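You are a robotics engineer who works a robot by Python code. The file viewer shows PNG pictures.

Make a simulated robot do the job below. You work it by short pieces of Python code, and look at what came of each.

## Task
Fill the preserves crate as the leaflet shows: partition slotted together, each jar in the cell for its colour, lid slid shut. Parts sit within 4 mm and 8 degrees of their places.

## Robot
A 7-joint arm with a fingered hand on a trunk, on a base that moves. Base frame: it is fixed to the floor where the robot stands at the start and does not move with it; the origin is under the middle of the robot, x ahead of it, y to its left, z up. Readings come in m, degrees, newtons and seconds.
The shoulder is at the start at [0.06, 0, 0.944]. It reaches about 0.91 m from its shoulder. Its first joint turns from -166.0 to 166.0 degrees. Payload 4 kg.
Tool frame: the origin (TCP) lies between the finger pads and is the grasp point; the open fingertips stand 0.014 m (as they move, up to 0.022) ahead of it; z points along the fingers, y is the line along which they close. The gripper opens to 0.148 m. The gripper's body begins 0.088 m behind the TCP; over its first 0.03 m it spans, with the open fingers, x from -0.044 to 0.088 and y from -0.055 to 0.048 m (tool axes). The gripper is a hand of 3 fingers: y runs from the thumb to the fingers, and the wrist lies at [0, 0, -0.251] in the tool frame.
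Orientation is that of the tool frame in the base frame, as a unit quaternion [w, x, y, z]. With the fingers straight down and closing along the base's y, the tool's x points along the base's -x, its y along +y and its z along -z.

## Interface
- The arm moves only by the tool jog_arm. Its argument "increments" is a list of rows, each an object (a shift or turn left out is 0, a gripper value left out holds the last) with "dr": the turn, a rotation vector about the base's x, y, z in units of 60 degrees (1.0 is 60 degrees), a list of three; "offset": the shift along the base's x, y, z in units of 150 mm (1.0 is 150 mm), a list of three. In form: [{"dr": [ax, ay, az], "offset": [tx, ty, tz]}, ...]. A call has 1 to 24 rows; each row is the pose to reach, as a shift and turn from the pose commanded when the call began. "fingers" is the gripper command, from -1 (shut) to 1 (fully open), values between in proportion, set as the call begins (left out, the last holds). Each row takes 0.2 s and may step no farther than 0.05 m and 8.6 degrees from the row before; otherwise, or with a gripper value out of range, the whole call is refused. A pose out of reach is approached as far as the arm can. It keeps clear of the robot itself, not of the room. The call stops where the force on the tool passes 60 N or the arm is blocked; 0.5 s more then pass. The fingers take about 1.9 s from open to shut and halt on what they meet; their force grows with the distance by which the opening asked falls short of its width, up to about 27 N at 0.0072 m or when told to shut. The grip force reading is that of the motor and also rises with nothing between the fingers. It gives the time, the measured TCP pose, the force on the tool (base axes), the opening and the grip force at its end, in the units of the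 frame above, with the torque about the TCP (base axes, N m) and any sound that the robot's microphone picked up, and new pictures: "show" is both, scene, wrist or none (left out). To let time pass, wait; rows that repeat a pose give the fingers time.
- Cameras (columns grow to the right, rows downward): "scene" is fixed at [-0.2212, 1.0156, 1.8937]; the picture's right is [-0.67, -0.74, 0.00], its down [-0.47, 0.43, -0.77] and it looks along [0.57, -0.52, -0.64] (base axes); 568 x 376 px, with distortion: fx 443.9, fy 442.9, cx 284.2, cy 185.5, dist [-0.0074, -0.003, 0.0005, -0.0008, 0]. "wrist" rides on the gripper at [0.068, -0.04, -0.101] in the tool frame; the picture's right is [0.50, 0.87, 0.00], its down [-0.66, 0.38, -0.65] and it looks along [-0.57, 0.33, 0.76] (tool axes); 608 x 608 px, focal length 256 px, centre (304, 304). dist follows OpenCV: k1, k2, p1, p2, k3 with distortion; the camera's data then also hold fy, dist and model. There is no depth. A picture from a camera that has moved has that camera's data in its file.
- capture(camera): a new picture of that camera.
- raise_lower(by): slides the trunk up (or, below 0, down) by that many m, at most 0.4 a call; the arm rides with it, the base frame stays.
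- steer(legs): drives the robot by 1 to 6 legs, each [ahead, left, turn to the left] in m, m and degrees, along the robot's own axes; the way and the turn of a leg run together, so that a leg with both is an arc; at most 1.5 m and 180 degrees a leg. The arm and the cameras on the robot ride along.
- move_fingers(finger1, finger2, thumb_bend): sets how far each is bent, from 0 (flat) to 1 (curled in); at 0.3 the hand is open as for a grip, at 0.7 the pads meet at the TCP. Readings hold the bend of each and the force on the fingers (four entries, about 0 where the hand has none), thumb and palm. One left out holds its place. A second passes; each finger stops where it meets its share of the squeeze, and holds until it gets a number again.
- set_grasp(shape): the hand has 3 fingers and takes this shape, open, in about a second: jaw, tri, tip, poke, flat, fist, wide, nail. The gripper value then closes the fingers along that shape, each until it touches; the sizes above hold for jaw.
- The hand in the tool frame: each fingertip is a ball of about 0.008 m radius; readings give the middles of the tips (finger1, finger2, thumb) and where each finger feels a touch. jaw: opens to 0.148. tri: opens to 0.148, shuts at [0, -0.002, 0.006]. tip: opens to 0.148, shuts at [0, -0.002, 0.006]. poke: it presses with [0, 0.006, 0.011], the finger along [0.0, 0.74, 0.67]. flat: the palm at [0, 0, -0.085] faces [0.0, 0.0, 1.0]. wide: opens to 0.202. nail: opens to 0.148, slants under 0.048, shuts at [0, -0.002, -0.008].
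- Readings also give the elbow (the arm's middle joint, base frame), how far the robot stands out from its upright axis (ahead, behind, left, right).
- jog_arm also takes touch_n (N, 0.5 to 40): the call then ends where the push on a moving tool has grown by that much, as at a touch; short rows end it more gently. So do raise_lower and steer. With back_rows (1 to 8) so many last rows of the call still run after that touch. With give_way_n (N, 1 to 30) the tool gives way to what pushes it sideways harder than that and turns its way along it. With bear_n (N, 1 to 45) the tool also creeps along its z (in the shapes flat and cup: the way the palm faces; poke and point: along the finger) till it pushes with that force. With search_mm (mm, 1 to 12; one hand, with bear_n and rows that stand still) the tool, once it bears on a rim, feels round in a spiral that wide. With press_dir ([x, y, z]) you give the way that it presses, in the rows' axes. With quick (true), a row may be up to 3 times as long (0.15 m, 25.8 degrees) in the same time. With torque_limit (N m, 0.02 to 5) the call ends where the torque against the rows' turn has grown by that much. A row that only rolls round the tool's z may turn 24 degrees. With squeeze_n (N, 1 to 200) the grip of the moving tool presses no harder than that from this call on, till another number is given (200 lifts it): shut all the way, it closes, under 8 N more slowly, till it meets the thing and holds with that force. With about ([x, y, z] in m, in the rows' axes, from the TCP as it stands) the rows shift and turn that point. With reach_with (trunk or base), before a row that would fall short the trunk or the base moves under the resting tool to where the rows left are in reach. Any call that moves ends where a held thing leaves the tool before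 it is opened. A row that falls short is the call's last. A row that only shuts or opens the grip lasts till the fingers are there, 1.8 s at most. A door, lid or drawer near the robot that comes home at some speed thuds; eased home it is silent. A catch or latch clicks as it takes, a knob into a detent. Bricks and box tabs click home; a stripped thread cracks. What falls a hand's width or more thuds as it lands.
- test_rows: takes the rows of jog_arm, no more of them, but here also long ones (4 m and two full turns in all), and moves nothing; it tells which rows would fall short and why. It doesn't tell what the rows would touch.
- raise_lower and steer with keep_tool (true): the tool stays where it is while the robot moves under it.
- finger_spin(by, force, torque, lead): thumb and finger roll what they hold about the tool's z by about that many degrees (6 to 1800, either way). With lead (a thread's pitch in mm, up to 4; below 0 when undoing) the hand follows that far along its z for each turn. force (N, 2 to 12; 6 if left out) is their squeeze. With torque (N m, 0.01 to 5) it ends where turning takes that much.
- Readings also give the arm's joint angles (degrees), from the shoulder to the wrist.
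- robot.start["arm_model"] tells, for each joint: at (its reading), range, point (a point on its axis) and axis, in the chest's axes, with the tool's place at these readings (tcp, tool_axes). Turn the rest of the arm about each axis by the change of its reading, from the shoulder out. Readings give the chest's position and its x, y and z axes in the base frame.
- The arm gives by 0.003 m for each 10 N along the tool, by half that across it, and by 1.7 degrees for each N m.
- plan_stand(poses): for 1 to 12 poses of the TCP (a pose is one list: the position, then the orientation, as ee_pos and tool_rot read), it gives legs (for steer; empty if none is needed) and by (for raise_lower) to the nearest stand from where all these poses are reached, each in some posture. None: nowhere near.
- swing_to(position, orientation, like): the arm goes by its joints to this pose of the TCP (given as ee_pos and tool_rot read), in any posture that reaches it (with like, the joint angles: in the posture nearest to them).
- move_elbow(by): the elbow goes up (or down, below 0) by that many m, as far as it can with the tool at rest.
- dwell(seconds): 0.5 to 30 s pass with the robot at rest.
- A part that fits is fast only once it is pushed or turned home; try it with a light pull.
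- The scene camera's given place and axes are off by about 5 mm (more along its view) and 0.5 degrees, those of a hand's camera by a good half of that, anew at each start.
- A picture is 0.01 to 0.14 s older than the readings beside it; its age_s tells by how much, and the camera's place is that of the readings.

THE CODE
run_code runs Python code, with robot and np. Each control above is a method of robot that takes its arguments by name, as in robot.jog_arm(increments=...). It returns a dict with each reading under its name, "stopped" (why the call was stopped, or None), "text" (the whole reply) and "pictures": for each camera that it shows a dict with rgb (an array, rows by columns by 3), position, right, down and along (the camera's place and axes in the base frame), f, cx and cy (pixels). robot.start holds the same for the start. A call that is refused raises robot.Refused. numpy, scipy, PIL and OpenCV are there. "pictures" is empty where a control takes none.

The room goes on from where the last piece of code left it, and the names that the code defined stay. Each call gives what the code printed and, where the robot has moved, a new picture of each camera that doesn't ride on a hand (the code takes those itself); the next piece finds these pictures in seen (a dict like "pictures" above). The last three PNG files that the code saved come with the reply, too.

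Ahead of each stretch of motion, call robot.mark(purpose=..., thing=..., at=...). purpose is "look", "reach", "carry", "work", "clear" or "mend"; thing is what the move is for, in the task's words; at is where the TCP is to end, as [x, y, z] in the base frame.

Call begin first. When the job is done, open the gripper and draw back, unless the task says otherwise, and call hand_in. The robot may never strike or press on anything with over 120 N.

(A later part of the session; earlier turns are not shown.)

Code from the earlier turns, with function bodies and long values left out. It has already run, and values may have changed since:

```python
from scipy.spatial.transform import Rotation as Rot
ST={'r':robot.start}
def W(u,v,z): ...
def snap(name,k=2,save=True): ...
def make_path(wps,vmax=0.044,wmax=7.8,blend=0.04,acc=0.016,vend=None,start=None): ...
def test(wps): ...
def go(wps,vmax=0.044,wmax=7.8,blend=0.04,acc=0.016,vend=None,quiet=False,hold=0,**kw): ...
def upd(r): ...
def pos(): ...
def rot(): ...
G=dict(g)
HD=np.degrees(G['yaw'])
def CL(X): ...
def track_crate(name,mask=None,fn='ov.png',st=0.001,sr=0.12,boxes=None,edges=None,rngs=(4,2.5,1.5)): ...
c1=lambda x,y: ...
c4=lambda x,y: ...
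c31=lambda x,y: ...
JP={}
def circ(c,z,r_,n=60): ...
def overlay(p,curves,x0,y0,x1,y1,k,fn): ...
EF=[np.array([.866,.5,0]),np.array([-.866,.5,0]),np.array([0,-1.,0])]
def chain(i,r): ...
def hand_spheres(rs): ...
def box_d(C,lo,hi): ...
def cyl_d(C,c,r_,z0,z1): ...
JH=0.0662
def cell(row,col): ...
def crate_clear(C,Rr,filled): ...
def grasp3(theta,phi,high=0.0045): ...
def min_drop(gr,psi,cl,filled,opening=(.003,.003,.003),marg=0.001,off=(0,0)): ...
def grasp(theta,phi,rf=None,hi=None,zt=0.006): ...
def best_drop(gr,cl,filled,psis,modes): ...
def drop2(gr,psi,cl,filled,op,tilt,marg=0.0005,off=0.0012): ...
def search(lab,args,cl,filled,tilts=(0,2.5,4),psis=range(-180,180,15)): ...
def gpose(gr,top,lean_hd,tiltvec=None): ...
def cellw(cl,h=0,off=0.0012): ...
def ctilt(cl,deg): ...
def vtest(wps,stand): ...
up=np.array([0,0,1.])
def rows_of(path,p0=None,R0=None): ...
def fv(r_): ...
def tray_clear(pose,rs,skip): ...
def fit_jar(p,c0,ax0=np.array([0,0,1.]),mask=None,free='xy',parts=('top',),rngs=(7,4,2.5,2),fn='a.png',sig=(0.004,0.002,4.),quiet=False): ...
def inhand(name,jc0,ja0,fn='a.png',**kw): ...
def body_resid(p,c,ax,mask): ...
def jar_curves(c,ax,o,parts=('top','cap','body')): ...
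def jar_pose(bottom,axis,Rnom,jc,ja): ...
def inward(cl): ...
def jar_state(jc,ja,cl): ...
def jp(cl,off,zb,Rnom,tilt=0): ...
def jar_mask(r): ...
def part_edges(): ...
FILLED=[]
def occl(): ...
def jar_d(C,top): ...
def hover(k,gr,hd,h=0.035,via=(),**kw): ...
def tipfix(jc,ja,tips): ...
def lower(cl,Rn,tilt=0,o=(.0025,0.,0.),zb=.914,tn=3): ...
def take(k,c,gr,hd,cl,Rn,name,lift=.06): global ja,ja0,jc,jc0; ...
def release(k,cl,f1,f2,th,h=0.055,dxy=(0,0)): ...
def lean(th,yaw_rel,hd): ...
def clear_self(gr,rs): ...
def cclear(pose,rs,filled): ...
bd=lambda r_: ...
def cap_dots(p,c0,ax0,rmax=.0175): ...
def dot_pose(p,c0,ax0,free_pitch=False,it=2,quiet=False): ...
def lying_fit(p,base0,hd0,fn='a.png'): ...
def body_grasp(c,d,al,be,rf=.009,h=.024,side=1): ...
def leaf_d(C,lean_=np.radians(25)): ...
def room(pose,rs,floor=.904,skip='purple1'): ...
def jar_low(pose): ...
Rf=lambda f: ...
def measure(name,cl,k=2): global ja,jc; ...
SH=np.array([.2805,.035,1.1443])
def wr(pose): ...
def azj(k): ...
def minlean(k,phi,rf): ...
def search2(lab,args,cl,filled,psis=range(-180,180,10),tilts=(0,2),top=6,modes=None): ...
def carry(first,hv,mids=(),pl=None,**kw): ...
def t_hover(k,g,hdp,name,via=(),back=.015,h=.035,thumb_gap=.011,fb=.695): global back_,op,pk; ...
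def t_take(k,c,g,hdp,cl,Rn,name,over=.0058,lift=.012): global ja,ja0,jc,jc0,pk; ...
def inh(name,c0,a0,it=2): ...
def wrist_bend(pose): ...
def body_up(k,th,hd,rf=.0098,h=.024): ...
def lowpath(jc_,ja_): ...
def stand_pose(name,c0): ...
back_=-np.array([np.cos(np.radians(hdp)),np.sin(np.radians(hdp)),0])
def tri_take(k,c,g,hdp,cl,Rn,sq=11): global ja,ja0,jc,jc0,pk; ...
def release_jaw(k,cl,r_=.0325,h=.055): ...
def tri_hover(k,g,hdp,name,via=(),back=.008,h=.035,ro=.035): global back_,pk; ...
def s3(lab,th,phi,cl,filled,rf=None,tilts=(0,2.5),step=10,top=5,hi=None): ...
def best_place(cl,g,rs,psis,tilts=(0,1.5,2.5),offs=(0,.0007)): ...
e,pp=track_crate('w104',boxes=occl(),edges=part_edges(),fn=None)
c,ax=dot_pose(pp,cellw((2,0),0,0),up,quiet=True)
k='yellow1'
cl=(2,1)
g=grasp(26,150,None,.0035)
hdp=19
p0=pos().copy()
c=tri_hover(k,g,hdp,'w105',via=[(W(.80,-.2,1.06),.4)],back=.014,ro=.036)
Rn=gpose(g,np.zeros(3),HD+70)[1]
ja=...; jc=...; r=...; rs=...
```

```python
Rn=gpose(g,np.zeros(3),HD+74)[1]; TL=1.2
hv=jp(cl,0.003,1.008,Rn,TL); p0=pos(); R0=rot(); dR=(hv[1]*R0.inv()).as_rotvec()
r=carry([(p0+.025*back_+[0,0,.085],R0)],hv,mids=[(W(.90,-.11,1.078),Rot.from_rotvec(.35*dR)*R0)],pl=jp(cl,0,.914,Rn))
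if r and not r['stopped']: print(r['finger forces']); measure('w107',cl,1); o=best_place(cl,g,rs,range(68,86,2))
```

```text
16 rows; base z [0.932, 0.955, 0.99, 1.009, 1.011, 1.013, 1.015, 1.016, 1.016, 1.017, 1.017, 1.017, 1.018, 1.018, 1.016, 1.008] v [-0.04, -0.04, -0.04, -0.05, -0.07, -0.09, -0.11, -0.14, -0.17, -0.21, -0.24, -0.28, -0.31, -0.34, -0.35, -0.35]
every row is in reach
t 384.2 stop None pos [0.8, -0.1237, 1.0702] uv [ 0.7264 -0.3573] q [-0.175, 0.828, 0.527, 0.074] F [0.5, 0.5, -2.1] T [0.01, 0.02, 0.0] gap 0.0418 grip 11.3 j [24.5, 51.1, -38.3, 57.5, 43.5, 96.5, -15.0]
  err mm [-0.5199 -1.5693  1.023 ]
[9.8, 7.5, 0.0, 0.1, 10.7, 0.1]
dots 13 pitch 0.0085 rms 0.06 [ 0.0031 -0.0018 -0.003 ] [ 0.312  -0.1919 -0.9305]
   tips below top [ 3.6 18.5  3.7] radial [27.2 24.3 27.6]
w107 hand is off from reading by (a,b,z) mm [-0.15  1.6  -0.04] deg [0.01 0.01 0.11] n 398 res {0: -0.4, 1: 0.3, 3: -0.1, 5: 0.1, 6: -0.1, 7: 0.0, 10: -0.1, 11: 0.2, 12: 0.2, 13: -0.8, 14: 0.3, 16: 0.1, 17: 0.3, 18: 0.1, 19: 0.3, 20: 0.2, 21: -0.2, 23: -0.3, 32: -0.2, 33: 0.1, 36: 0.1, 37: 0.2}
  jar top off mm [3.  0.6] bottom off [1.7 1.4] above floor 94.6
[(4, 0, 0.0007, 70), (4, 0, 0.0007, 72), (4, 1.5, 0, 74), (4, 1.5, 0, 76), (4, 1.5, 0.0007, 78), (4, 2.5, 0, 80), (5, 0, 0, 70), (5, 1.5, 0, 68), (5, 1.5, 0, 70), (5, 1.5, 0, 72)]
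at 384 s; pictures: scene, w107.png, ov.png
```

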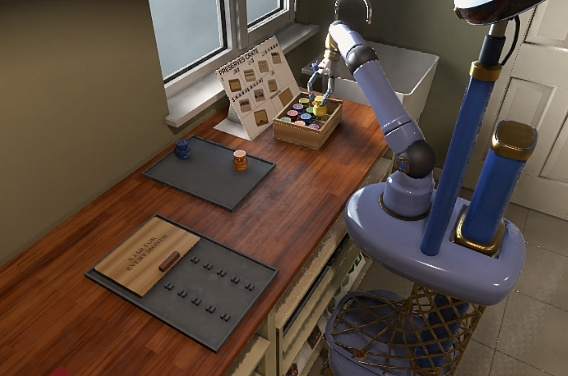

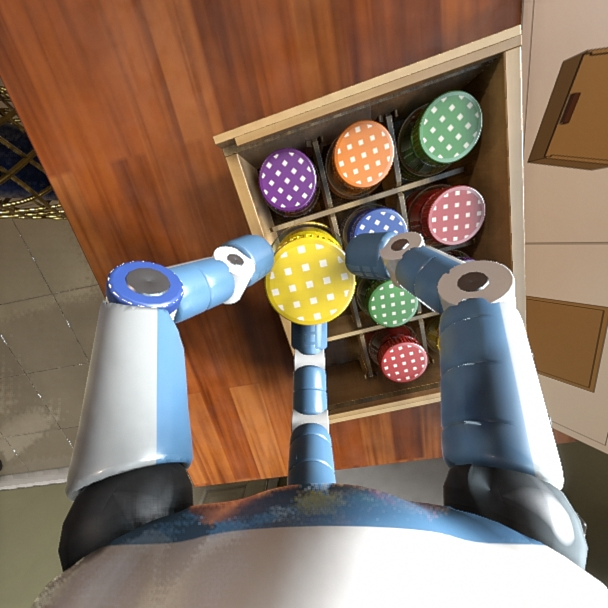

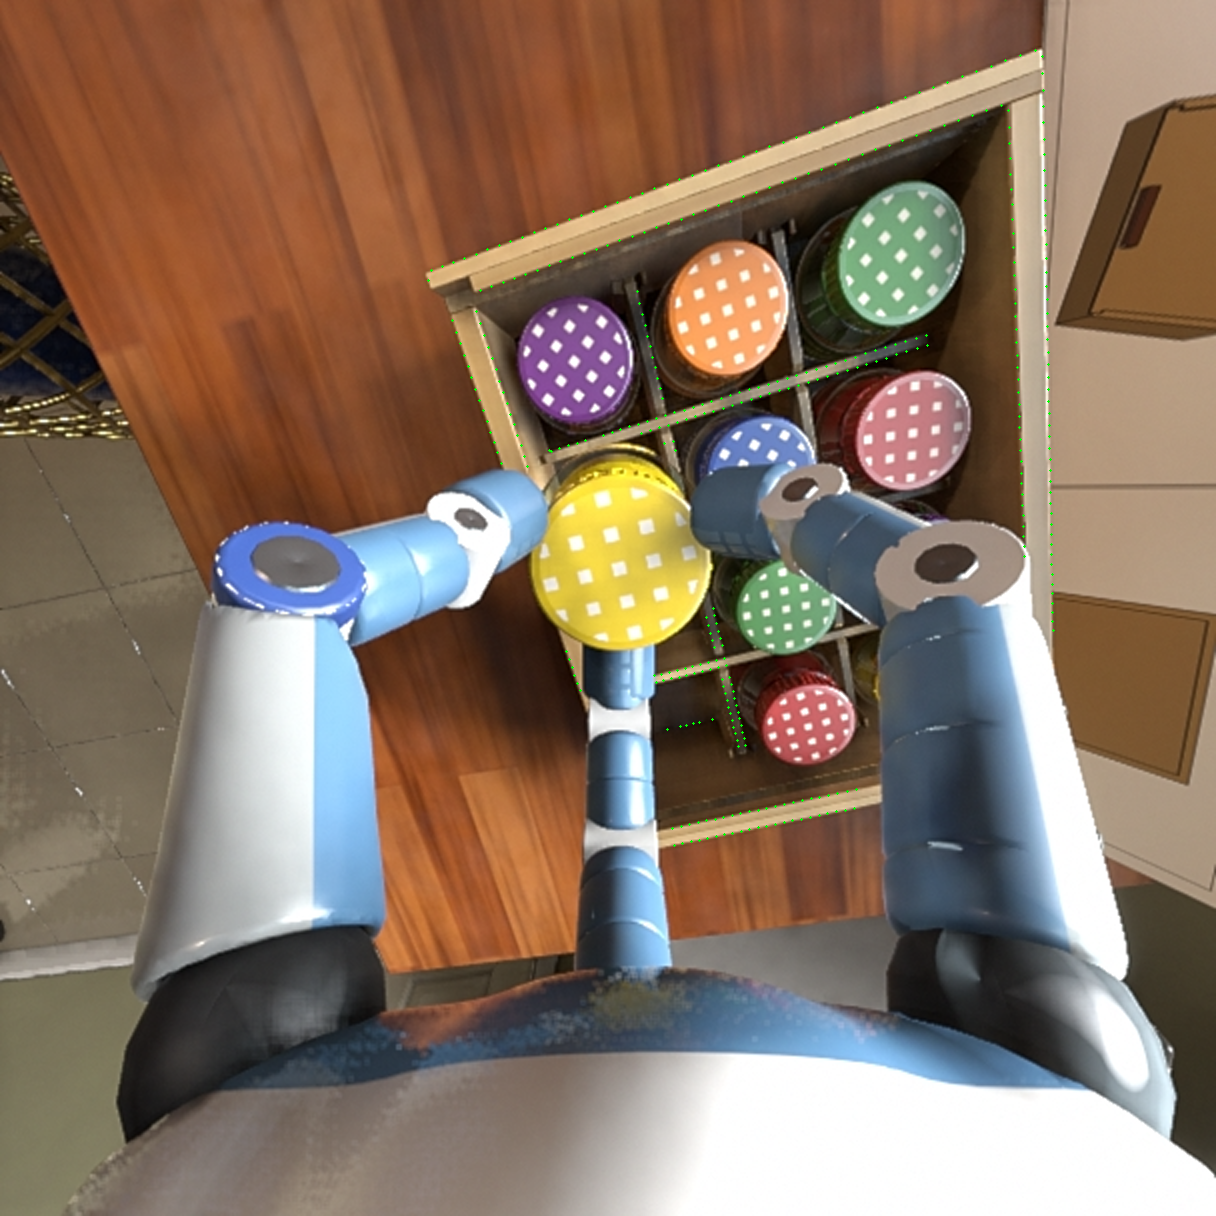

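```python
Rn=gpose(g,np.zeros(3),HD+75)[1]
r=lower(cl,Rn,1.5,o=(.0025,0,0),zb=.9175)
top,bot=jar_state(jc,ja,cl)
if bot[2]-G['Zf']<.008:
    r=release('yellow1',cl,.58,.56,.578); snap('w108')
    e,pp=track_crate('w108',boxes=occl(),edges=part_edges(),fn=None)
    c,ax=dot_pose(pp,cellw(cl,0,0),up,quiet=True); print(((CL(c)-np.r_[cell(*cl),G['Zf']+JH])*1000).round(1),np.degrees(np.arccos(ax[2])).round(1))
```

```text
t 388.4 stop None pos [0.7987, -0.1241, 0.979] uv [ 0.725  -0.3573] q [-0.171, 0.824, 0.536, 0.069] F [-0.5, 0.6, -1.0] T [-0.02, -0.02, -0.02] gap 0.0417 grip 11.1 j [23.0, 56.6, -37.8, 64.9, 45.8, 86.2, -21.4]
  err mm [ 0.8793 -1.2792 -0.2691]
[9.1, 6.0, 0.0, 0.0, 10.4, 0.0] [[0.0248, 0.0128, 0.0051], [-0.0225, 0.0126, 0.0053], [-0.0003, -0.0281, 0.0053]]
  jar top off mm [ 2.1 -1.5] bottom off [ 0.6 -1.5] above floor 2.5
  jar top off mm [ 2.1 -1.5] bottom off [ 0.6 -1.5] above floor 2.5
[[0.025, 0.0161, 0.0065], [-0.0303, 0.0169, 0.0055], [0.0003, -0.0302, 0.0081]] [0.2, 0.1, 0.0, 0.0, 2.6, 0.0] [0.3, 1.1, 2.3]
t 391.1 stop None pos [0.7988, -0.1254, 1.0323] uv [ 0.7247 -0.3585] q [-0.171, 0.823, 0.537, 0.069] F [0.1, 0.7, -0.6] T [0.02, 0.01, 0.03] gap 0.0407 grip 0.1 j [23.5, 52.9, -38.2, 61.3, 43.8, 91.8, -18.4]
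  err mm [-0.0742 -0.7262 -1.2516]
[0.1, 0.1, 0.0, 0.0, 0.0, 0.0]
w108 hand is off from reading by (a,b,z) mm [-0.01  1.57  0.19] deg [ 0.02  0.01 -0.03] n 420 res {0: -0.8, 1: 0.2, 3: -0.1, 5: 0.1, 6: -0.2, 7: -0.1, 10: -0.0, 11: 0.2, 12: 0.3, 13: -1.1, 14: 0.3, 16: 0.2, 17: 0.2, 18: 0.2, 19: -0.0, 21: -0.3, 23: -0.3, 32: -0.4, 33: -0.1, 34: -0.3, 35: -0.0, 36: 0.1, 37: 0.3}
[0.6 0.6 0.2] 0.6
at 391 s; pictures: scene, w108.png
```

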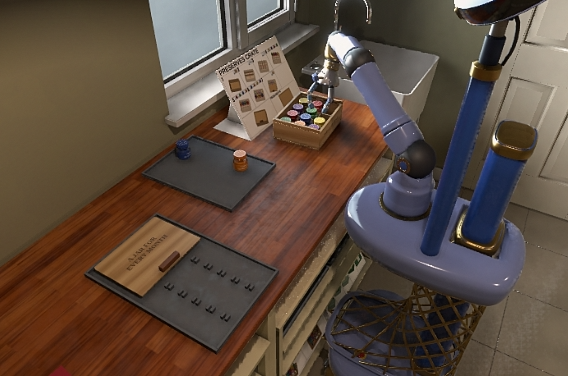

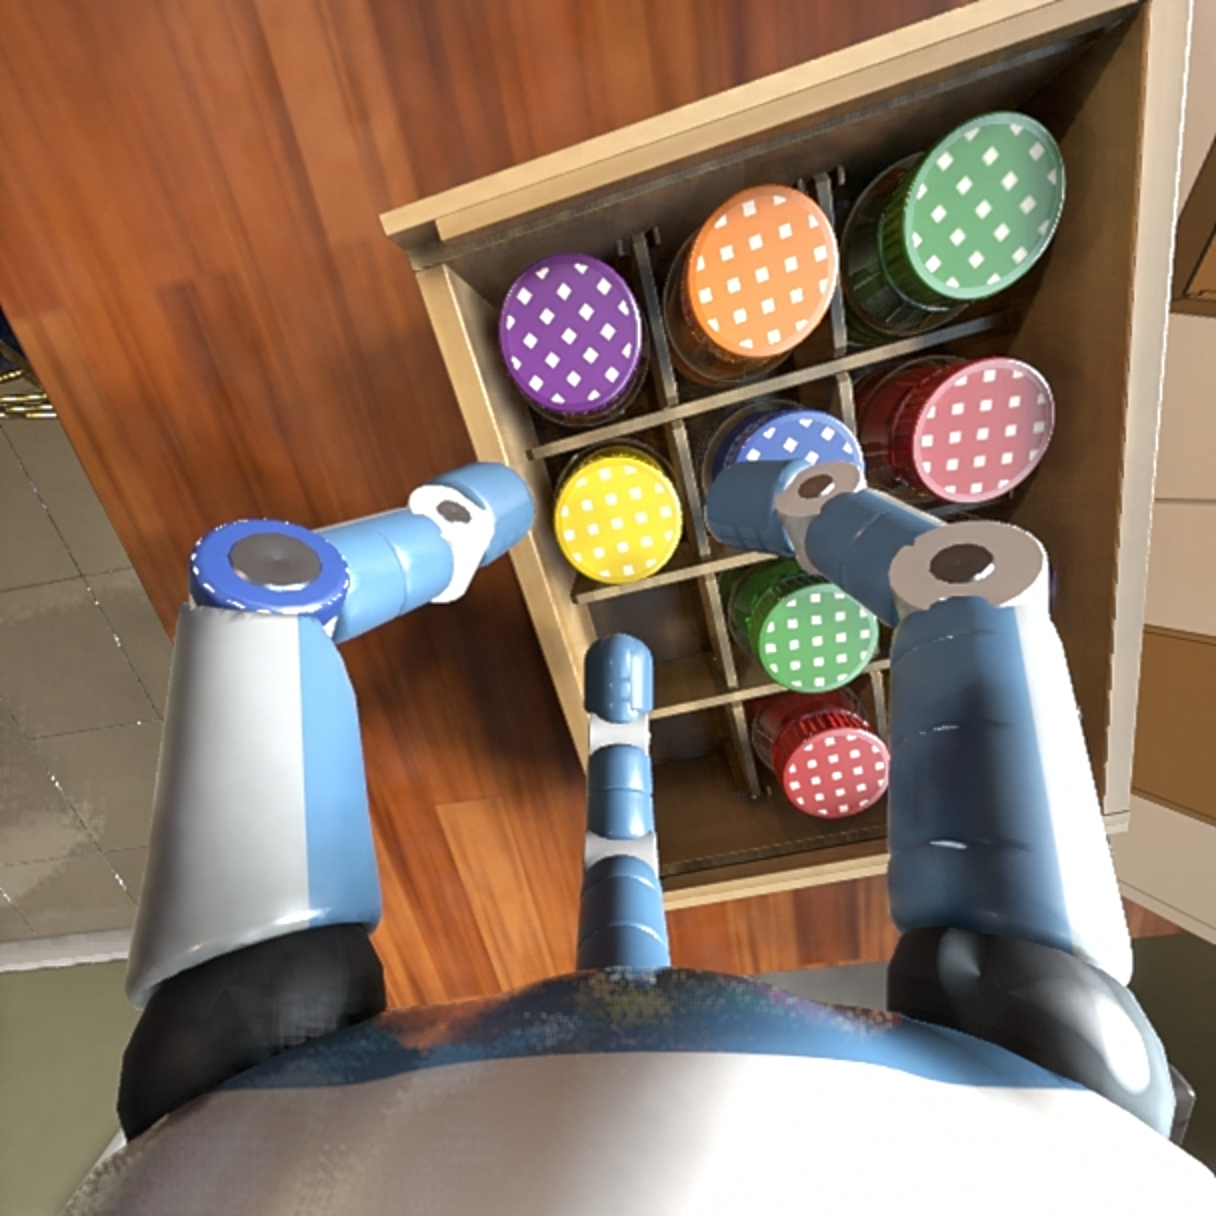

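```python
k='blue1'; cl=(2,3); TH=42; hdp=21
pk,rs=body_up(k,TH,hdp); yv=pk[1].apply([0,1.,0]); op=[.0098,.0098,.0725]; print(wr(pk),rs)
back_=-np.array([np.cos(np.radians(hdp)),np.sin(np.radians(hdp)),0])
jcB=pk[1].inv().apply(JP[k]-pk[0]); jaB=pk[1].inv().apply(up)
SET=W(.965,.08,.910); print('dist',np.linalg.norm((SET-SH)[:2]))
dn=jar_pose(SET,up,lean(TH,180,10),jcB,jaB)
print([room((pk[0]+f*(dn[0]-pk[0])+[0,0,.008],Rot.from_rotvec(f*(dn[1]*pk[1].inv()).as_rotvec())*pk[1]),rs,.91,k)['jar'][0] for f in np.linspace(0,1,6)],room((dn[0]+dn[1].apply([0,.005,0]),dn[1]),op,.91,k))
hvp=(pk[0]+.005*yv+.045*back_+[0,0,.05],pk[1]); dR=(pk[1]*rot().inv()).as_rotvec(); R_0=rot()
wps=[(W(.80,-.22,1.06),Rot.from_rotvec(.4*dR)*R_0),(hvp[0]+.05*back_+[0,0,.04],pk[1]),hvp]
path=make_path(wps,.044,7.8,.04,.016,None)
cl_=(min(min(cclear(p_,op,FILLED)) for p_ in path),min(room(p_,op,.91,None)['jar'][0] for p_ in path),min(room(p_,op,.91,None)['leaf'][0] for p_ in path)); print(len(path),cl_)
print([room((pk[0]+.005*yv+f*(hvp[0]-pk[0]-.005*yv),pk[1]),op,.91,None)['jar'][0] for f in (1,.8,.6,.4,.2,0)])
tt=test(path+[pk]).split('fingertips')[0]; print(tt)
if 'every row' in tt and min(cl_)>8:
    robot.mark(purpose='reach',thing='blue jar',at=[float(a) for a in pk[0]])
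    upd(robot.move_fingers(finger1=.695,finger2=.695,thumb_bend=.362))
    r=go(wps,hold=1,squeeze_n=30); print(r['fingertips'])
    snap('w109',k=1); c,ax=stand_pose('w109',JP[k]); print(c-JP[k])
```

```text
0.6461939805885082 [0.0098, 0.0098, np.float64(0.05867431875563814)]
dist 0.6991530118312079
[77.4, 57.7, 42.4, 33.0, 24.3, 22.5] {'crate': (256.3, 63), 'leaf': (212.3, 14), 'rim': (114.0, 35), 'jar': (16.4, 36), 'floor': (11.8, 21)}
15 (14.3, 27.5, 118.0)
[27.5, 18.8, 13.4, 9.8, 3.6, 3.9]
every row is in reach

t 396.2 stop None pos [0.9973, 0.3148, 0.9892] uv [1.0458 0.0022] q [-0.066, 0.919, 0.172, 0.349] F [-0.5, 0.2, 0.4] T [0.01, 0.01, -0.01] gap 0.0631 grip 0.1 j [-24.2, 63.4, -42.8, 61.7, 66.8, 31.3, 52.1]
  err mm [0.6884 0.046  0.8259]
[[0.009, 0.0042, 0.0058], [-0.0097, 0.0053, 0.0057], [-0.0005, -0.0734, 0.006]]
dots 13 pitch 0.0085 rms 0.05 [1.032  0.3608 0.9772] [0.0004 0.0026 1.    ]
[ 0.0006 -0.0002  0.001 ]
at 396 s; pictures: scene, w109.png
```

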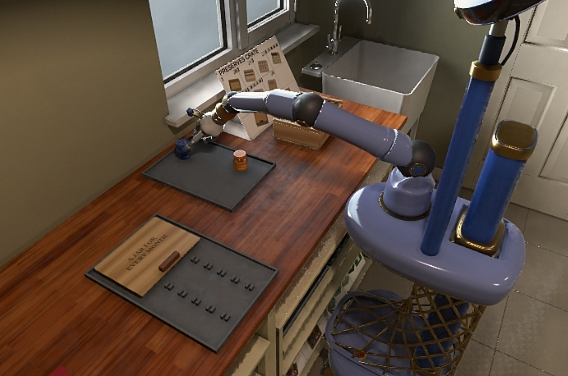

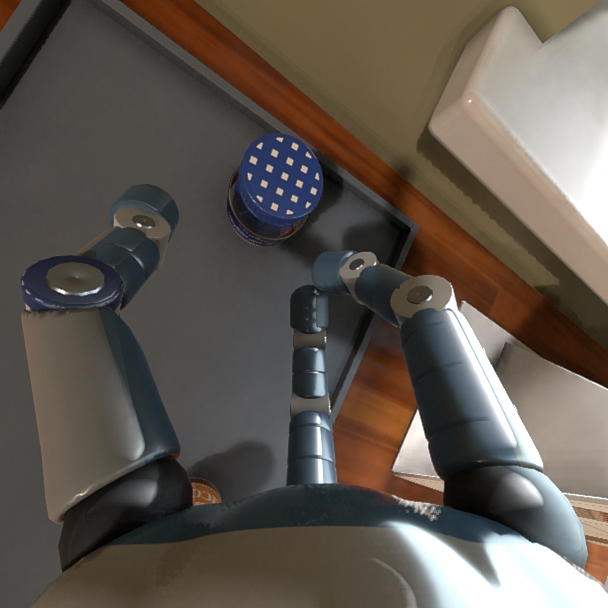

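```python
JP[k]=np.r_[c[:2],.9765]; pk,rs=body_up(k,TH,hdp); yv=pk[1].apply([0,1.,0])
r=go([(pk[0]+.005*yv+.004*back_+[0,0,.004],pk[1]),(pk[0]+.001*yv,pk[1])],vmax=.02,acc=.005,blend=.004)
if not r['stopped']:
    r=upd(robot.move_fingers(thumb_bend=.457)); print(r['fingertips'],r['bend'],r['finger forces'],r['force'])
    t,R=ST['best']; jc0=R.inv().apply(JP[k]-t); ja0=R.inv().apply(up)
    snap('w110a',save=False); jc,ja=inh('w110a',jc0+[0,.003,0],ja0)
    if r['finger forces'][4]>8 and min(r['finger forces'][:2])>2:
        Rs=lean(TH,180,10); dn=jar_pose(SET+[0,0,.0005],up,Rs,jc,ja)
        robot.mark(purpose='carry',thing='blue jar',at=[float(a) for a in dn[0]])
        r=go([(pos()+.004*back_+[0,0,.01],None),(dn[0]-.006*back_+[0,0,.009],dn[1]),dn],vmax=.028,wmax=5,blend=.006,acc=.007,vend=.003); print(r['finger forces'])
        snap('w110',k=1); jc,ja=inh('w110',jc,ja)
        t,R=ST['best']; print('bottom',t+R.apply(jc-JH*ja),'axis',R.apply(ja))
```

```text
t 397.9 stop None pos [1.0379, 0.3339, 0.9386] uv [1.0903 0.0082] q [-0.066, 0.919, 0.166, 0.35] F [0.2, -1.1, 0.1] T [0.01, 0.04, 0.02] gap 0.063 grip 0.1 j [-18.1, 78.2, -46.3, 38.6, 63.2, 34.7, 66.8]
  err mm [ 0.0978 -0.5251 -0.2547]
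[[0.0101, 0.0074, 0.0072], [-0.0096, 0.0062, 0.0062], [-0.0004, -0.0543, 0.0071]] [0.68, 0.68, 0.45] [7.5, 4.9, 0.0, 0.0, 12.4, 0.0] [-0.1, -1.1, 1.8]
dots 13 pitch 0.00849 rms 0.08 [ 0.0294 -0.0236 -0.0262] [ 0.6712  0.0008 -0.7413]
   tips below top [37.7 50.2 44.7] radial [32.1 30.7 30.6]
t 401.6 stop None pos [0.8966, 0.3405, 0.9382] uv [0.9574 0.0568] q [-0.032, 0.929, 0.082, 0.36] F [1.0, -1.0, 1.1] T [0.04, 0.01, -0.03] gap 0.0482 grip 7.5 j [-41.0, 57.6, -41.3, 87.2, 72.5, 11.8, 56.6]
  err mm [ 0.1742 -0.3534  0.6109]
[4.6, 3.1, 0.1, 0.0, 7.7, 0.1]
dots 12 pitch 0.00849 rms 0.07 [ 0.0292 -0.0247 -0.0269] [ 0.6633 -0.0094 -0.7483]
   tips below top [37.7 49.6 44.1] radial [32.3 32.2 30.4]
bottom [0.8971 0.365  0.9115] axis [-0.0151  0.0062  0.9999]
at 402 s; pictures: scene, w110.png
```

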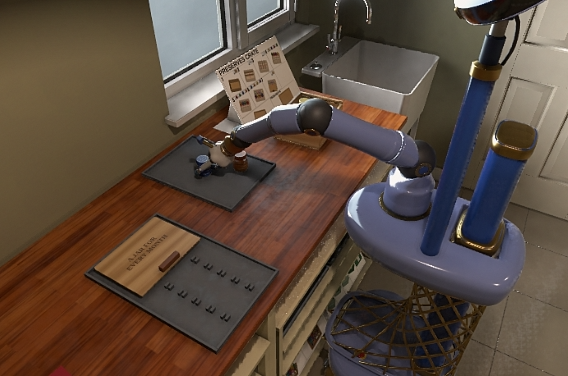

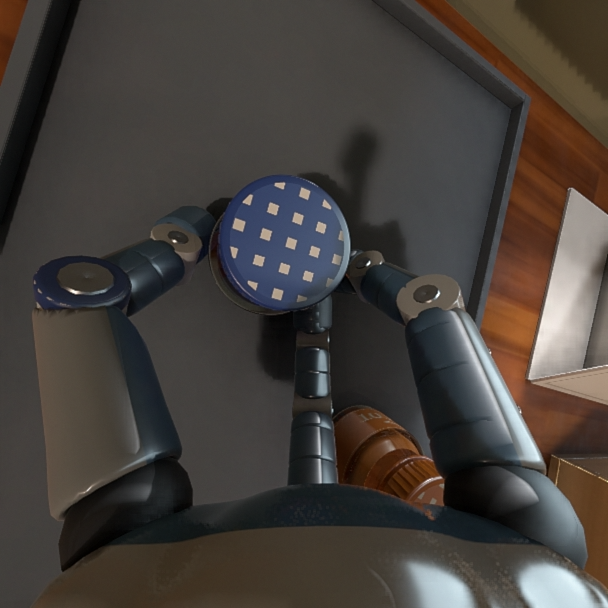

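```python
p0=pos().copy(); R0=rot(); yv=R0.apply([0,1.,0]); JP[k]=np.r_[(t+R.apply(jc))[:2],.9762]
robot.mark(purpose='clear',thing='blue jar',at=[float(a) for a in p0+.004*yv+[0,0,.072]])
r=upd(robot.move_fingers(thumb_bend=.362)); print(r['fingertips'],r['finger forces'])
snap('w111',save=False); c,ax=stand_pose('w111',JP[k]); JP[k]=np.r_[c[:2],.9762]
cc=[room((p0+.004*yv+[0,0,h],R0),[.0098,.0098,.0725],.91,None)['jar'] for h in (0,.02,.04,.06,.07)]; print(cc)
g=grasp(14,150,None,.0038); hdp=22; pk=gpose(g,JP[k],hdp); back_=-np.array([np.cos(np.radians(hdp)),np.sin(np.radians(hdp)),0]); print(wr(pk))
if min(a[0] for a in cc)>0 and ax[2]>.995:
    r=go([(p0+.004*yv+[0,0,.006],R0),(p0+.004*yv+[0,0,.072],R0)],vmax=.03,acc=.007,blend=.004,vend=.02)
    if not r['stopped']:
        robot.mark(purpose='reach',thing='blue jar',at=[float(a) for a in pk[0]])
        r=go([(pk[0]+.008*back_+[0,0,.044],pk[1]),(pk[0]+.005*back_+[0,0,.035],pk[1])],blend=.02,fingers=fv(.035),squeeze_n=11,hold=1); print(r['fingertips'])
        snap('w112',k=1)
        c,ax=stand_pose('w112',JP[k]); print(c-JP[k])
```

```text
[[0.0091, 0.0039, 0.0059], [-0.0084, 0.0049, 0.0055], [0.0, -0.073, 0.0059]] [0.0, 0.0, 0.0, 0.0, 0.0, 0.1]
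dots 13 pitch 0.00849 rms 0.08 [0.8919 0.3748 0.9777] [0.0017 0.0005 1.    ]
[(-1.2, 47), (2.7, 42), (4.5, 44), (14.8, 42), (23.5, 42)]
0.6417483193464893
at 403 s; pictures: scene
```

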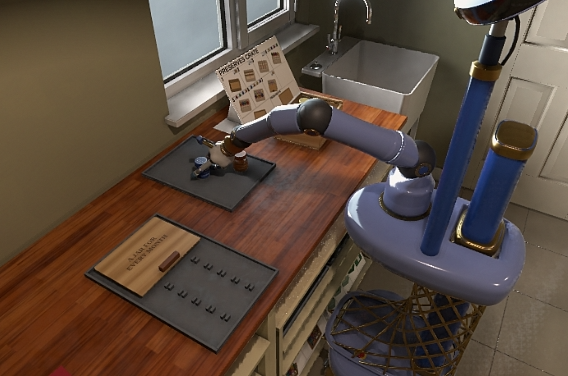

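```python
p0=pos().copy()
cc=[room((p0-.002*yv+[0,0,h],R0),[.0098,.0098,.0725],.91,None)['jar'] for h in (0,.02,.04,.06,.07)]; print(cc)
if min(a[0] for a in cc)>1:
    r=go([(p0-.002*yv+[0,0,.072],R0)],vmax=.03,acc=.007,vend=.02)
    if not r['stopped']:
        robot.mark(purpose='reach',thing='blue jar',at=[float(a) for a in pk[0]])
        r=go([(pk[0]+.008*back_+[0,0,.044],pk[1]),(pk[0]+.005*back_+[0,0,.035],pk[1])],blend=.02,fingers=fv(.035),squeeze_n=11,hold=1); print(r['fingertips'])
        snap('w112',k=1)
        c,ax=stand_pose('w112',JP[k]); print(c-JP[k])
```

```text
[(4.2, 21), (4.2, 21), (8.8, 21), (12.8, 21), (20.1, 21)]
t 404.3 stop None pos [0.8968, 0.343, 1.0083] uv [0.9583 0.0591] q [-0.032, 0.929, 0.082, 0.359] F [0.2, 0.5, -0.5] T [-0.01, -0.04, 0.02] gap 0.0631 grip 0.0 j [-47.2, 54.8, -53.1, 86.0, 63.8, 22.3, 67.7]
  err mm [ 0.1138  0.4923 -1.3711]
t 406.3 stop None pos [0.8865, 0.3737, 1.0099] uv [0.9577 0.0915] q [-0.053, 0.99, -0.071, 0.11] F [-0.5, 0.8, 0.1] T [-0.01, 0.0, 0.03] gap 0.0529 grip 0.0 j [-30.2, 68.3, -57.8, 41.7, 54.2, 73.0, 110.7]
  err mm [0.5445 0.3833 0.1774]
[[0.0302, 0.018, 0.006], [-0.0297, 0.0171, 0.0059], [-0.0002, -0.035, 0.0062]]
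dots 13 pitch 0.0085 rms 0.04 [0.8929 0.3754 0.9772] [-0.0025 -0.0058  1.    ]
[0.001  0.0006 0.001 ]
at 406 s; pictures: scene, w112.png
```

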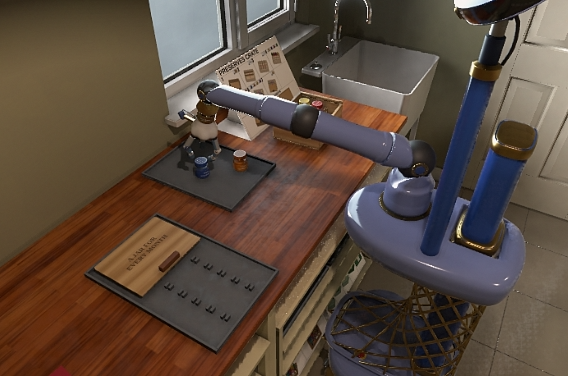

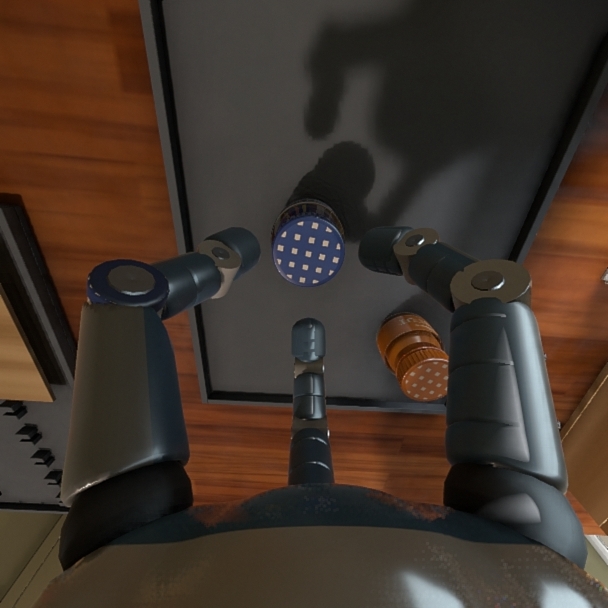

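```python
Rn=gpose(g,np.zeros(3),HD-78)[1]
if tri_take(k,c,g,hdp,cl,Rn):
    rs=[.0272,.0268,.0274]
    o=best_place(cl,g,rs,range(-90,-68,3))
    _,TL,OF,ps=o[0]; Rn=gpose(g,np.zeros(3),HD+ps)[1]
    hv=jp(cl,0.003,1.008,Rn,TL); p0=pos(); R0=rot()
    r=carry([(p0+.012*back_+[0,0,.097],R0)],hv,pl=jp(cl,0,.914,Rn))
    if r and not r['stopped']: print(r['finger forces']); measure('w113',cl,1); o=best_place(cl,g,rs,range(-90,-68,2))
```

```text
t 407.5 stop None pos [0.8896, 0.3754, 0.9763] uv [0.9612 0.0922] q [-0.054, 0.99, -0.07, 0.11] F [0.6, 0.5, -0.8] T [-0.02, 0.03, -0.04] gap 0.053 grip 0.0 j [-29.8, 71.1, -56.3, 41.6, 54.7, 69.9, 110.6]
  err mm [-0.96    0.8973  0.9863]
t 409.2 stop None pos [0.8895, 0.3754, 0.9763] uv [0.9611 0.0922] q [-0.054, 0.99, -0.07, 0.11] F [-0.1, 0.1, -0.1] T [0.0, 0.0, -0.01] gap 0.0383 grip 9.5 j [-29.8, 71.1, -56.3, 41.6, 54.7, 70.0, 110.6]
[[0.0262, 0.016, 0.006], [-0.0226, 0.0133, 0.0067], [0.0, -0.0256, 0.0059]] [0.59, 0.6, 0.6] [8.9, 7.5, 0.0, 0.1, 9.2, 0.0]
dots 12 pitch 0.0085 rms 0.08 [ 0.002   0.0003 -0.0014] [ 0.2029 -0.1213 -0.9717]
   tips below top [ 4.2 14.5  4.4] radial [29.4 25.1 26.7]
[(3, 2.5, 0, -81), (4, 2.5, 0, -78), (4, 2.5, 0.0007, -84), (4, 2.5, 0.0007, -81), (5, 1.5, 0.0007, -81), (5, 2.5, 0, -84), (5, 2.5, 0.0007, -87), (6, 1.5, 0, -81), (6, 1.5, 0.0007, -84), (6, 1.5, 0.0007, -78)]
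19 rows; base z [0.923, 0.948, 0.986, 1.009, 1.01, 1.011, 1.011, 1.012, 1.013, 1.013, 1.014, 1.015, 1.015, 1.016, 1.016, 1.017, 1.018, 1.016, 1.008] v [0.09, 0.09, 0.09, 0.07, 0.03, -0.01, -0.05, -0.09, -0.13, -0.17, -0.22, -0.26, -0.3, -0.34, -0.38, -0.42, -0.45, -0.47, -0.47]
every row is in reach
t 413.4 stop None pos [0.8444, -0.2259, 1.0718] uv [ 0.7382 -0.4681] q [0.06, 0.708, -0.693, 0.127] F [0.3, 0.3, -2.0] T [0.05, 0.01, 0.0] gap 0.0381 grip 11.0 j [5.5, 62.6, -76.2, 63.4, 53.8, 76.0, 130.6]
  err mm [ 0.8424 -1.4992 -0.7381]
[11.0, 8.6, 0.0, 0.1, 10.8, 0.1]
dots 13 pitch 0.0085 rms 0.05 [ 0.0022  0.0002 -0.0014] [ 0.199  -0.1098 -0.9738]
   tips below top [ 4.1 12.6  4.7] radial [29.4 26.5 26.5]
w113 hand is off from reading by (a,b,z) mm [-0.68  0.11  0.17] deg [0.03 0.   0.04] n 287 res {0: -0.2, 1: -0.1, 5: 0.1, 6: -0.3, 8: 0.6, 9: -0.2, 10: 0.1, 11: 0.1, 12: 0.2, 13: -0.9, 14: 0.5, 16: -0.1, 17: 0.2, 18: 0.2, 19: -0.1, 20: -0.0, 21: -0.2, 22: 0.2, 23: -0.1, 34: 0.2, 35: 0.6, 36: 0.3, 37: 0.3}
  jar top off mm [5.5 4.1] bottom off [2.9 0.7] above floor 92.7
[(4, 1.5, 0.0007, -80), (4, 2.5, 0, -82), (4, 2.5, 0, -80), (4, 2.5, 0, -78), (4, 2.5, 0.0007, -84), (4, 2.5, 0.0007, -82), (5, 1.5, 0, -80), (5, 1.5, 0.0007, -82), (5, 1.5, 0.0007, -78), (5, 2.5, 0, -84)]
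at 413 s; pictures: scene, w113.png, ov.png
```

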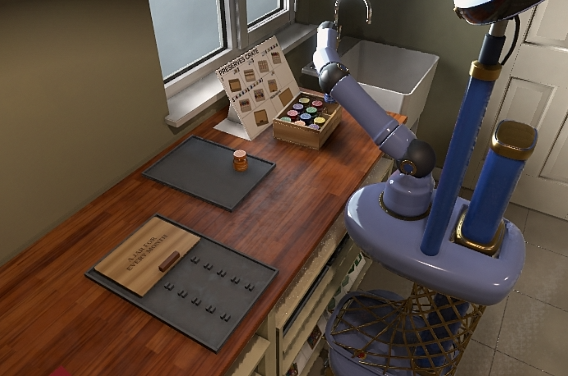

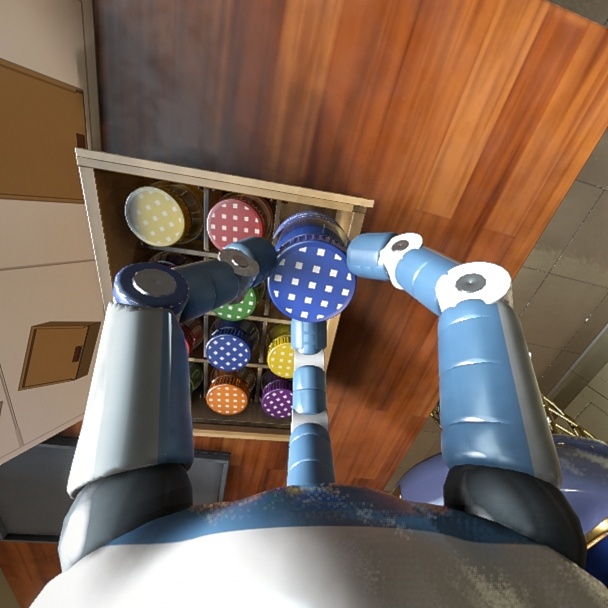

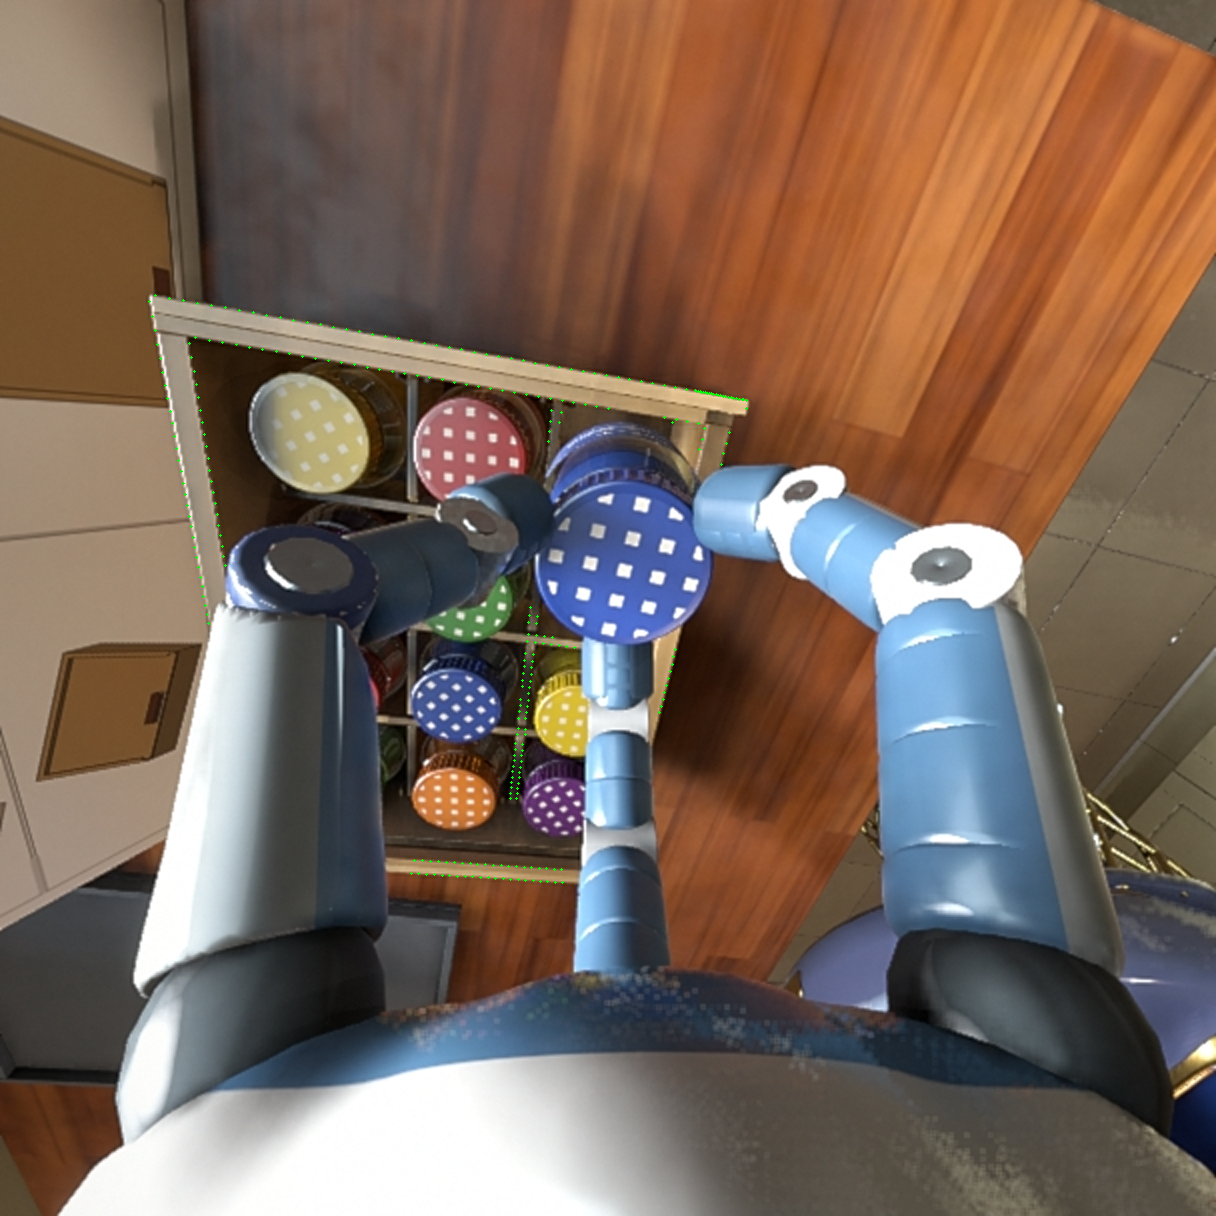

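```python
Rn=gpose(g,np.zeros(3),HD-80)[1]
r=lower(cl,Rn,2.2,o=(.003,0,0),zb=.917)
top,bot=jar_state(jc,ja,cl)
snap('w114',k=1)
```

```text
t 417.5 stop None pos [0.8424, -0.2279, 0.9815] uv [ 0.7357 -0.4694] q [0.054, 0.711, -0.691, 0.121] F [0.9, -0.3, -2.8] T [0.04, -0.02, -0.03] gap 0.0379 grip 10.7 j [4.7, 67.4, -70.5, 70.8, 57.3, 65.8, 127.4]
  err mm [1.3222 0.7015 0.4817]
[10.7, 8.3, 0.0, 0.1, 11.1, 0.1] [[0.0243, 0.0151, 0.0067], [-0.0236, 0.0129, 0.0049], [0.0, -0.0256, 0.0059]]
  jar top off mm [4.  2.7] bottom off [1.8 0.1] above floor 2.7
  jar top off mm [4.  2.7] bottom off [1.8 0.1] above floor 2.7
at 418 s; pictures: scene, w114.png
```

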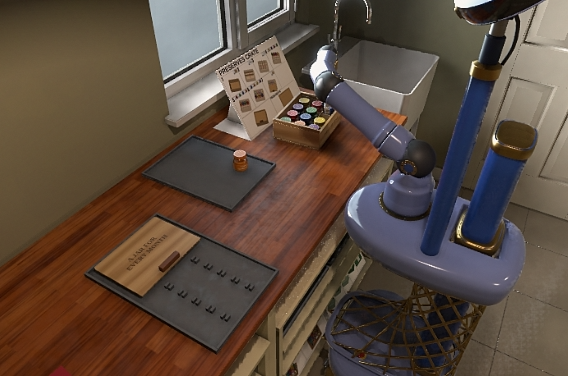

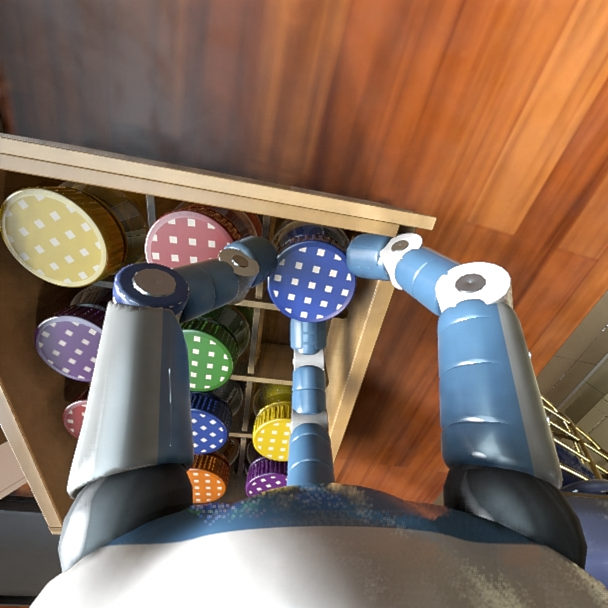

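```python
r=release('blue1',cl,.573,.56,.585); snap('w115',k=1)
e,pp=track_crate('w115',boxes=occl(),edges=part_edges(),fn=None)
c,ax=dot_pose(pp,cellw(cl,0,0),up,quiet=True); dd=((CL(c)-np.r_[cell(*cl),G['Zf']+JH])*1000).round(1); print(dd,np.degrees(np.arccos(ax[2])).round(1))
if not r['stopped'] and max(r['finger forces'])<1 and abs(dd[2])<2.5:
    k='orange2'; cl=(2,2); g=grasp(4,150,None,.004); hdp=0
    c=tri_hover(k,g,hdp,'w116',via=[(W(.77,-.33,1.055),.3)],back=0.002)
```

```text
[[0.0247, 0.0155, 0.0066], [-0.0302, 0.0169, 0.0061], [0.0006, -0.027, 0.0073]] [4.1, 0.0, 0.0, 0.0, 0.8, 0.0] [1.3, -1.3, 2.5]
t 419.7 stop stopped in row 3: the held thing left the tool; the commanded pose is now the measured one pos [0.842, -0.2274, 0.9839] uv [ 0.7355 -0.4688] q [0.054, 0.711, -0.69, 0.122] F [0.3, -0.6, -0.7] T [-0.04, -0.06, 0.02] gap 0.038 grip 0.2 j [4.5, 67.4, -71.4, 70.7, 57.8, 66.5, 127.2]
  err mm [ -0.9079   0.2373 -52.1886]
[0.1, 0.0, 0.0, 0.0, 0.3, 0.1]
w115 hand is off from reading by (a,b,z) mm [-0.61 -0.59  0.17] deg [-0.1  -0.01  0.03] n 232 res {5: 0.3, 6: -0.7, 8: 0.7, 9: -0.4, 10: -0.1, 11: -0.0, 12: 1.2, 13: -0.2, 17: 0.5, 18: -0.1, 19: 0.3, 20: 0.2, 21: 0.0, 23: -0.1, 32: 1.2, 33: 1.2, 34: 0.3, 35: 0.6, 36: 0.2, 37: -0.0}
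[-0.   1.7  0.5] 0.3
at 420 s; pictures: scene, w115.png
```

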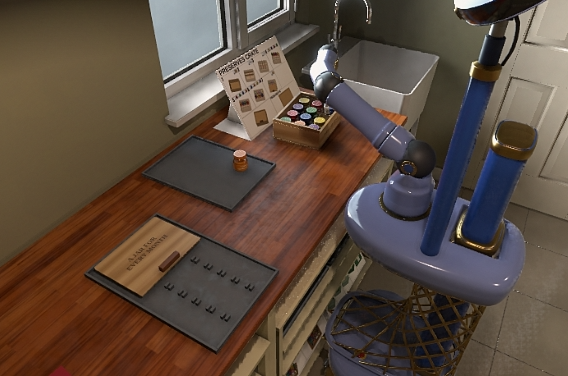

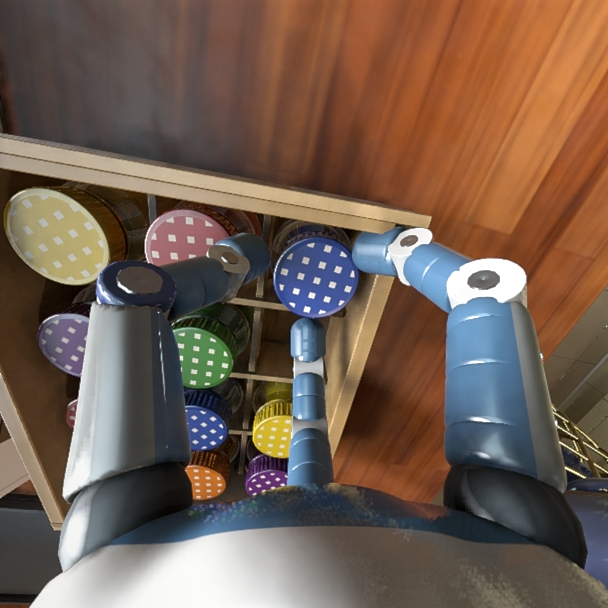

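```python
p0=pos().copy()
r=go([(p0+[0,0,.052],None)],vmax=.025,acc=.008,vend=.02)
if not r['stopped']:
    k='orange2'; cl=(2,2); g=grasp(4,150,None,.004); hdp=0
    c=tri_hover(k,g,hdp,'w116',via=[(W(.77,-.33,1.055),.3)],back=0.002)
```

```text
t 420.9 stop None pos [0.8423, -0.2284, 1.0377] uv [ 0.7355 -0.4698] q [0.055, 0.711, -0.69, 0.123] F [0.2, 0.4, -0.1] T [0.0, -0.04, 0.02] gap 0.0391 grip 0.1 j [5.2, 63.5, -73.3, 67.0, 54.4, 71.8, 128.9]
  err mm [ 0.3455 -0.2656  1.0609]
14 (37.7, 24.9, 154.8) 0.583 {}
every row is in reach
t 424.2 stop None pos [0.8311, 0.2484, 1.011] uv [ 0.8674 -0.0115] q [-0.007, 0.965, -0.259, 0.034] F [0.5, 0.1, -0.4] T [0.0, 0.03, -0.01] gap 0.054 grip 0.0 j [-34.7, 59.8, -63.0, 67.6, 51.7, 76.2, 114.9]
  err mm [-0.752   0.2976 -0.7142]
dots 13 pitch 0.00849 rms 0.08 [0.8344 0.2501 0.978 ] [-0.0063 -0.0061  1.    ]
[-0.0004  0.0011  0.0018]
at 424 s; pictures: scene, w116.png
```

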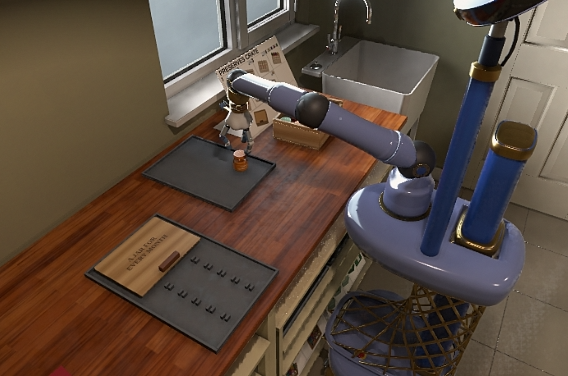

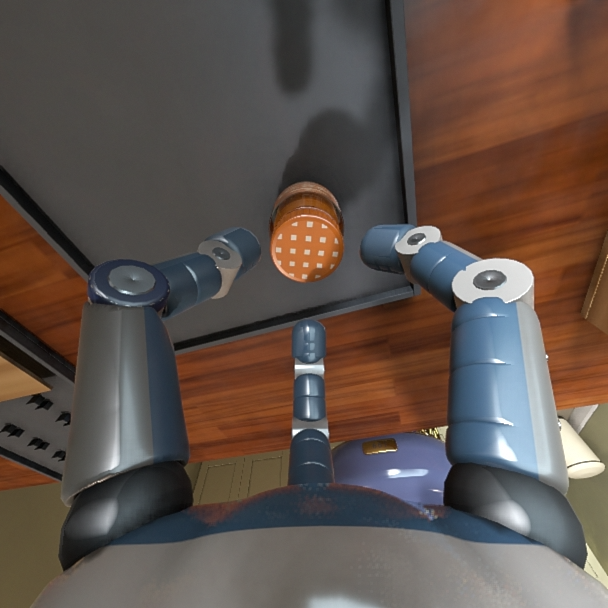

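```python
Rn=gpose(g,np.zeros(3),HD-60)[1]
if tri_take(k,c,g,hdp,cl,Rn):
    rs=[.0272,.027,.0274]
    o=best_place(cl,g,rs,range(-72,-47,3))
    _,TL,OF,ps=o[0]; Rn=gpose(g,np.zeros(3),HD+ps)[1]
    hv=jp(cl,0.003,1.008,Rn,TL); p0=pos(); R0=rot()
    r=carry([(p0+[0,0,.097],R0)],hv,pl=jp(cl,0,.914,Rn))
    if r and not r['stopped']: print(r['finger forces']); measure('w117',cl,1); o=best_place(cl,g,rs,range(-70,-49,2))
```

```text
t 425.5 stop None pos [0.8335, 0.2504, 0.9774] uv [ 0.8702 -0.0103] q [-0.008, 0.965, -0.259, 0.034] F [-0.3, 0.2, 0.0] T [-0.01, -0.04, 0.0] gap 0.054 grip 0.0 j [-34.3, 62.1, -61.1, 69.1, 53.0, 72.6, 114.1]
  err mm [-0.455   0.1003 -0.2728]
t 427.1 stop None pos [0.8337, 0.2504, 0.9774] uv [ 0.8704 -0.0104] q [-0.008, 0.965, -0.258, 0.035] F [0.1, 0.9, -0.5] T [0.01, 0.0, 0.01] gap 0.0376 grip 8.0 j [-34.3, 62.1, -61.1, 69.1, 53.0, 72.5, 114.1]
[[0.0237, 0.0132, 0.0051], [-0.0243, 0.0145, 0.006], [0.0006, -0.0265, 0.0062]] [0.59, 0.59, 0.6] [7.1, 6.7, 0.0, 0.0, 7.9, 0.0]
dots 13 pitch 0.0085 rms 0.07 [-0.0007  0.0013  0.    ] [ 0.0545 -0.0144 -0.9984]
   tips below top [3.9 7.5 5.7] radial [27.4 26.7 27.9]
[(2, 0, 0, -66), (2, 0, 0.0007, -69), (3, 0, 0, -69), (3, 0, 0, -63), (3, 0, 0, -60), (3, 0, 0, -57), (3, 0, 0.0007, -66), (4, 0, 0, -54), (4, 0, 0.0007, -72), (4, 0, 0.0007, -63)]
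15 rows; base z [0.923, 0.948, 0.987, 1.009, 1.01, 1.011, 1.012, 1.013, 1.014, 1.015, 1.016, 1.017, 1.018, 1.016, 1.008] v [-0.01, -0.01, -0.01, -0.03, -0.07, -0.11, -0.15, -0.2, -0.24, -0.28, -0.32, -0.36, -0.39, -0.41, -0.41]
every row is in reach
t 430.6 stop None pos [0.8232, -0.1791, 1.0751] uv [ 0.732  -0.4171] q [0.008, 0.797, -0.604, 0.027] F [-0.3, 0.8, -1.5] T [0.03, 0.03, 0.03] gap 0.0376 grip 11.4 j [7.6, 57.6, -69.1, 62.7, 51.6, 85.6, 117.5]
  err mm [ 0.6926 -1.8068  0.4605]
[9.8, 9.7, 0.0, 0.1, 10.3, 0.1]
dots 13 pitch 0.0085 rms 0.09 [-0.0007  0.0011 -0.0002] [ 0.057  -0.0198 -0.9982]
   tips below top [5.6 6.8 5.8] radial [27.1 26.6 27.8]
w117 hand is off from reading by (a,b,z) mm [-0.44  0.66 -0.6 ] deg [ 0.04 -0.01  0.02] n 341 res {0: -0.1, 1: -0.1, 3: 0.0, 5: 0.1, 6: -0.7, 8: 0.7, 10: 0.0, 11: 0.0, 12: 0.4, 13: -0.9, 14: 0.3, 16: 0.3, 17: -0.2, 18: 0.3, 19: -0.4, 22: 0.2, 23: -0.5, 29: 0.1, 32: 1.1, 33: 1.2, 35: 0.4}
  jar top off mm [ 2.7 -1.3] bottom off [ 2.7 -1. ] above floor 93.3
[(2, 0, 0, -66), (2, 0, 0, -64), (3, 0, 0, -68), (3, 0, 0, -62), (3, 0, 0, -60), (3, 0, 0, -58), (3, 0, 0, -56), (3, 0, 0.0007, -70), (3, 0, 0.0007, -68), (3, 0, 0.0007, -66)]
at 431 s; pictures: scene, w117.png, ov.png
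```

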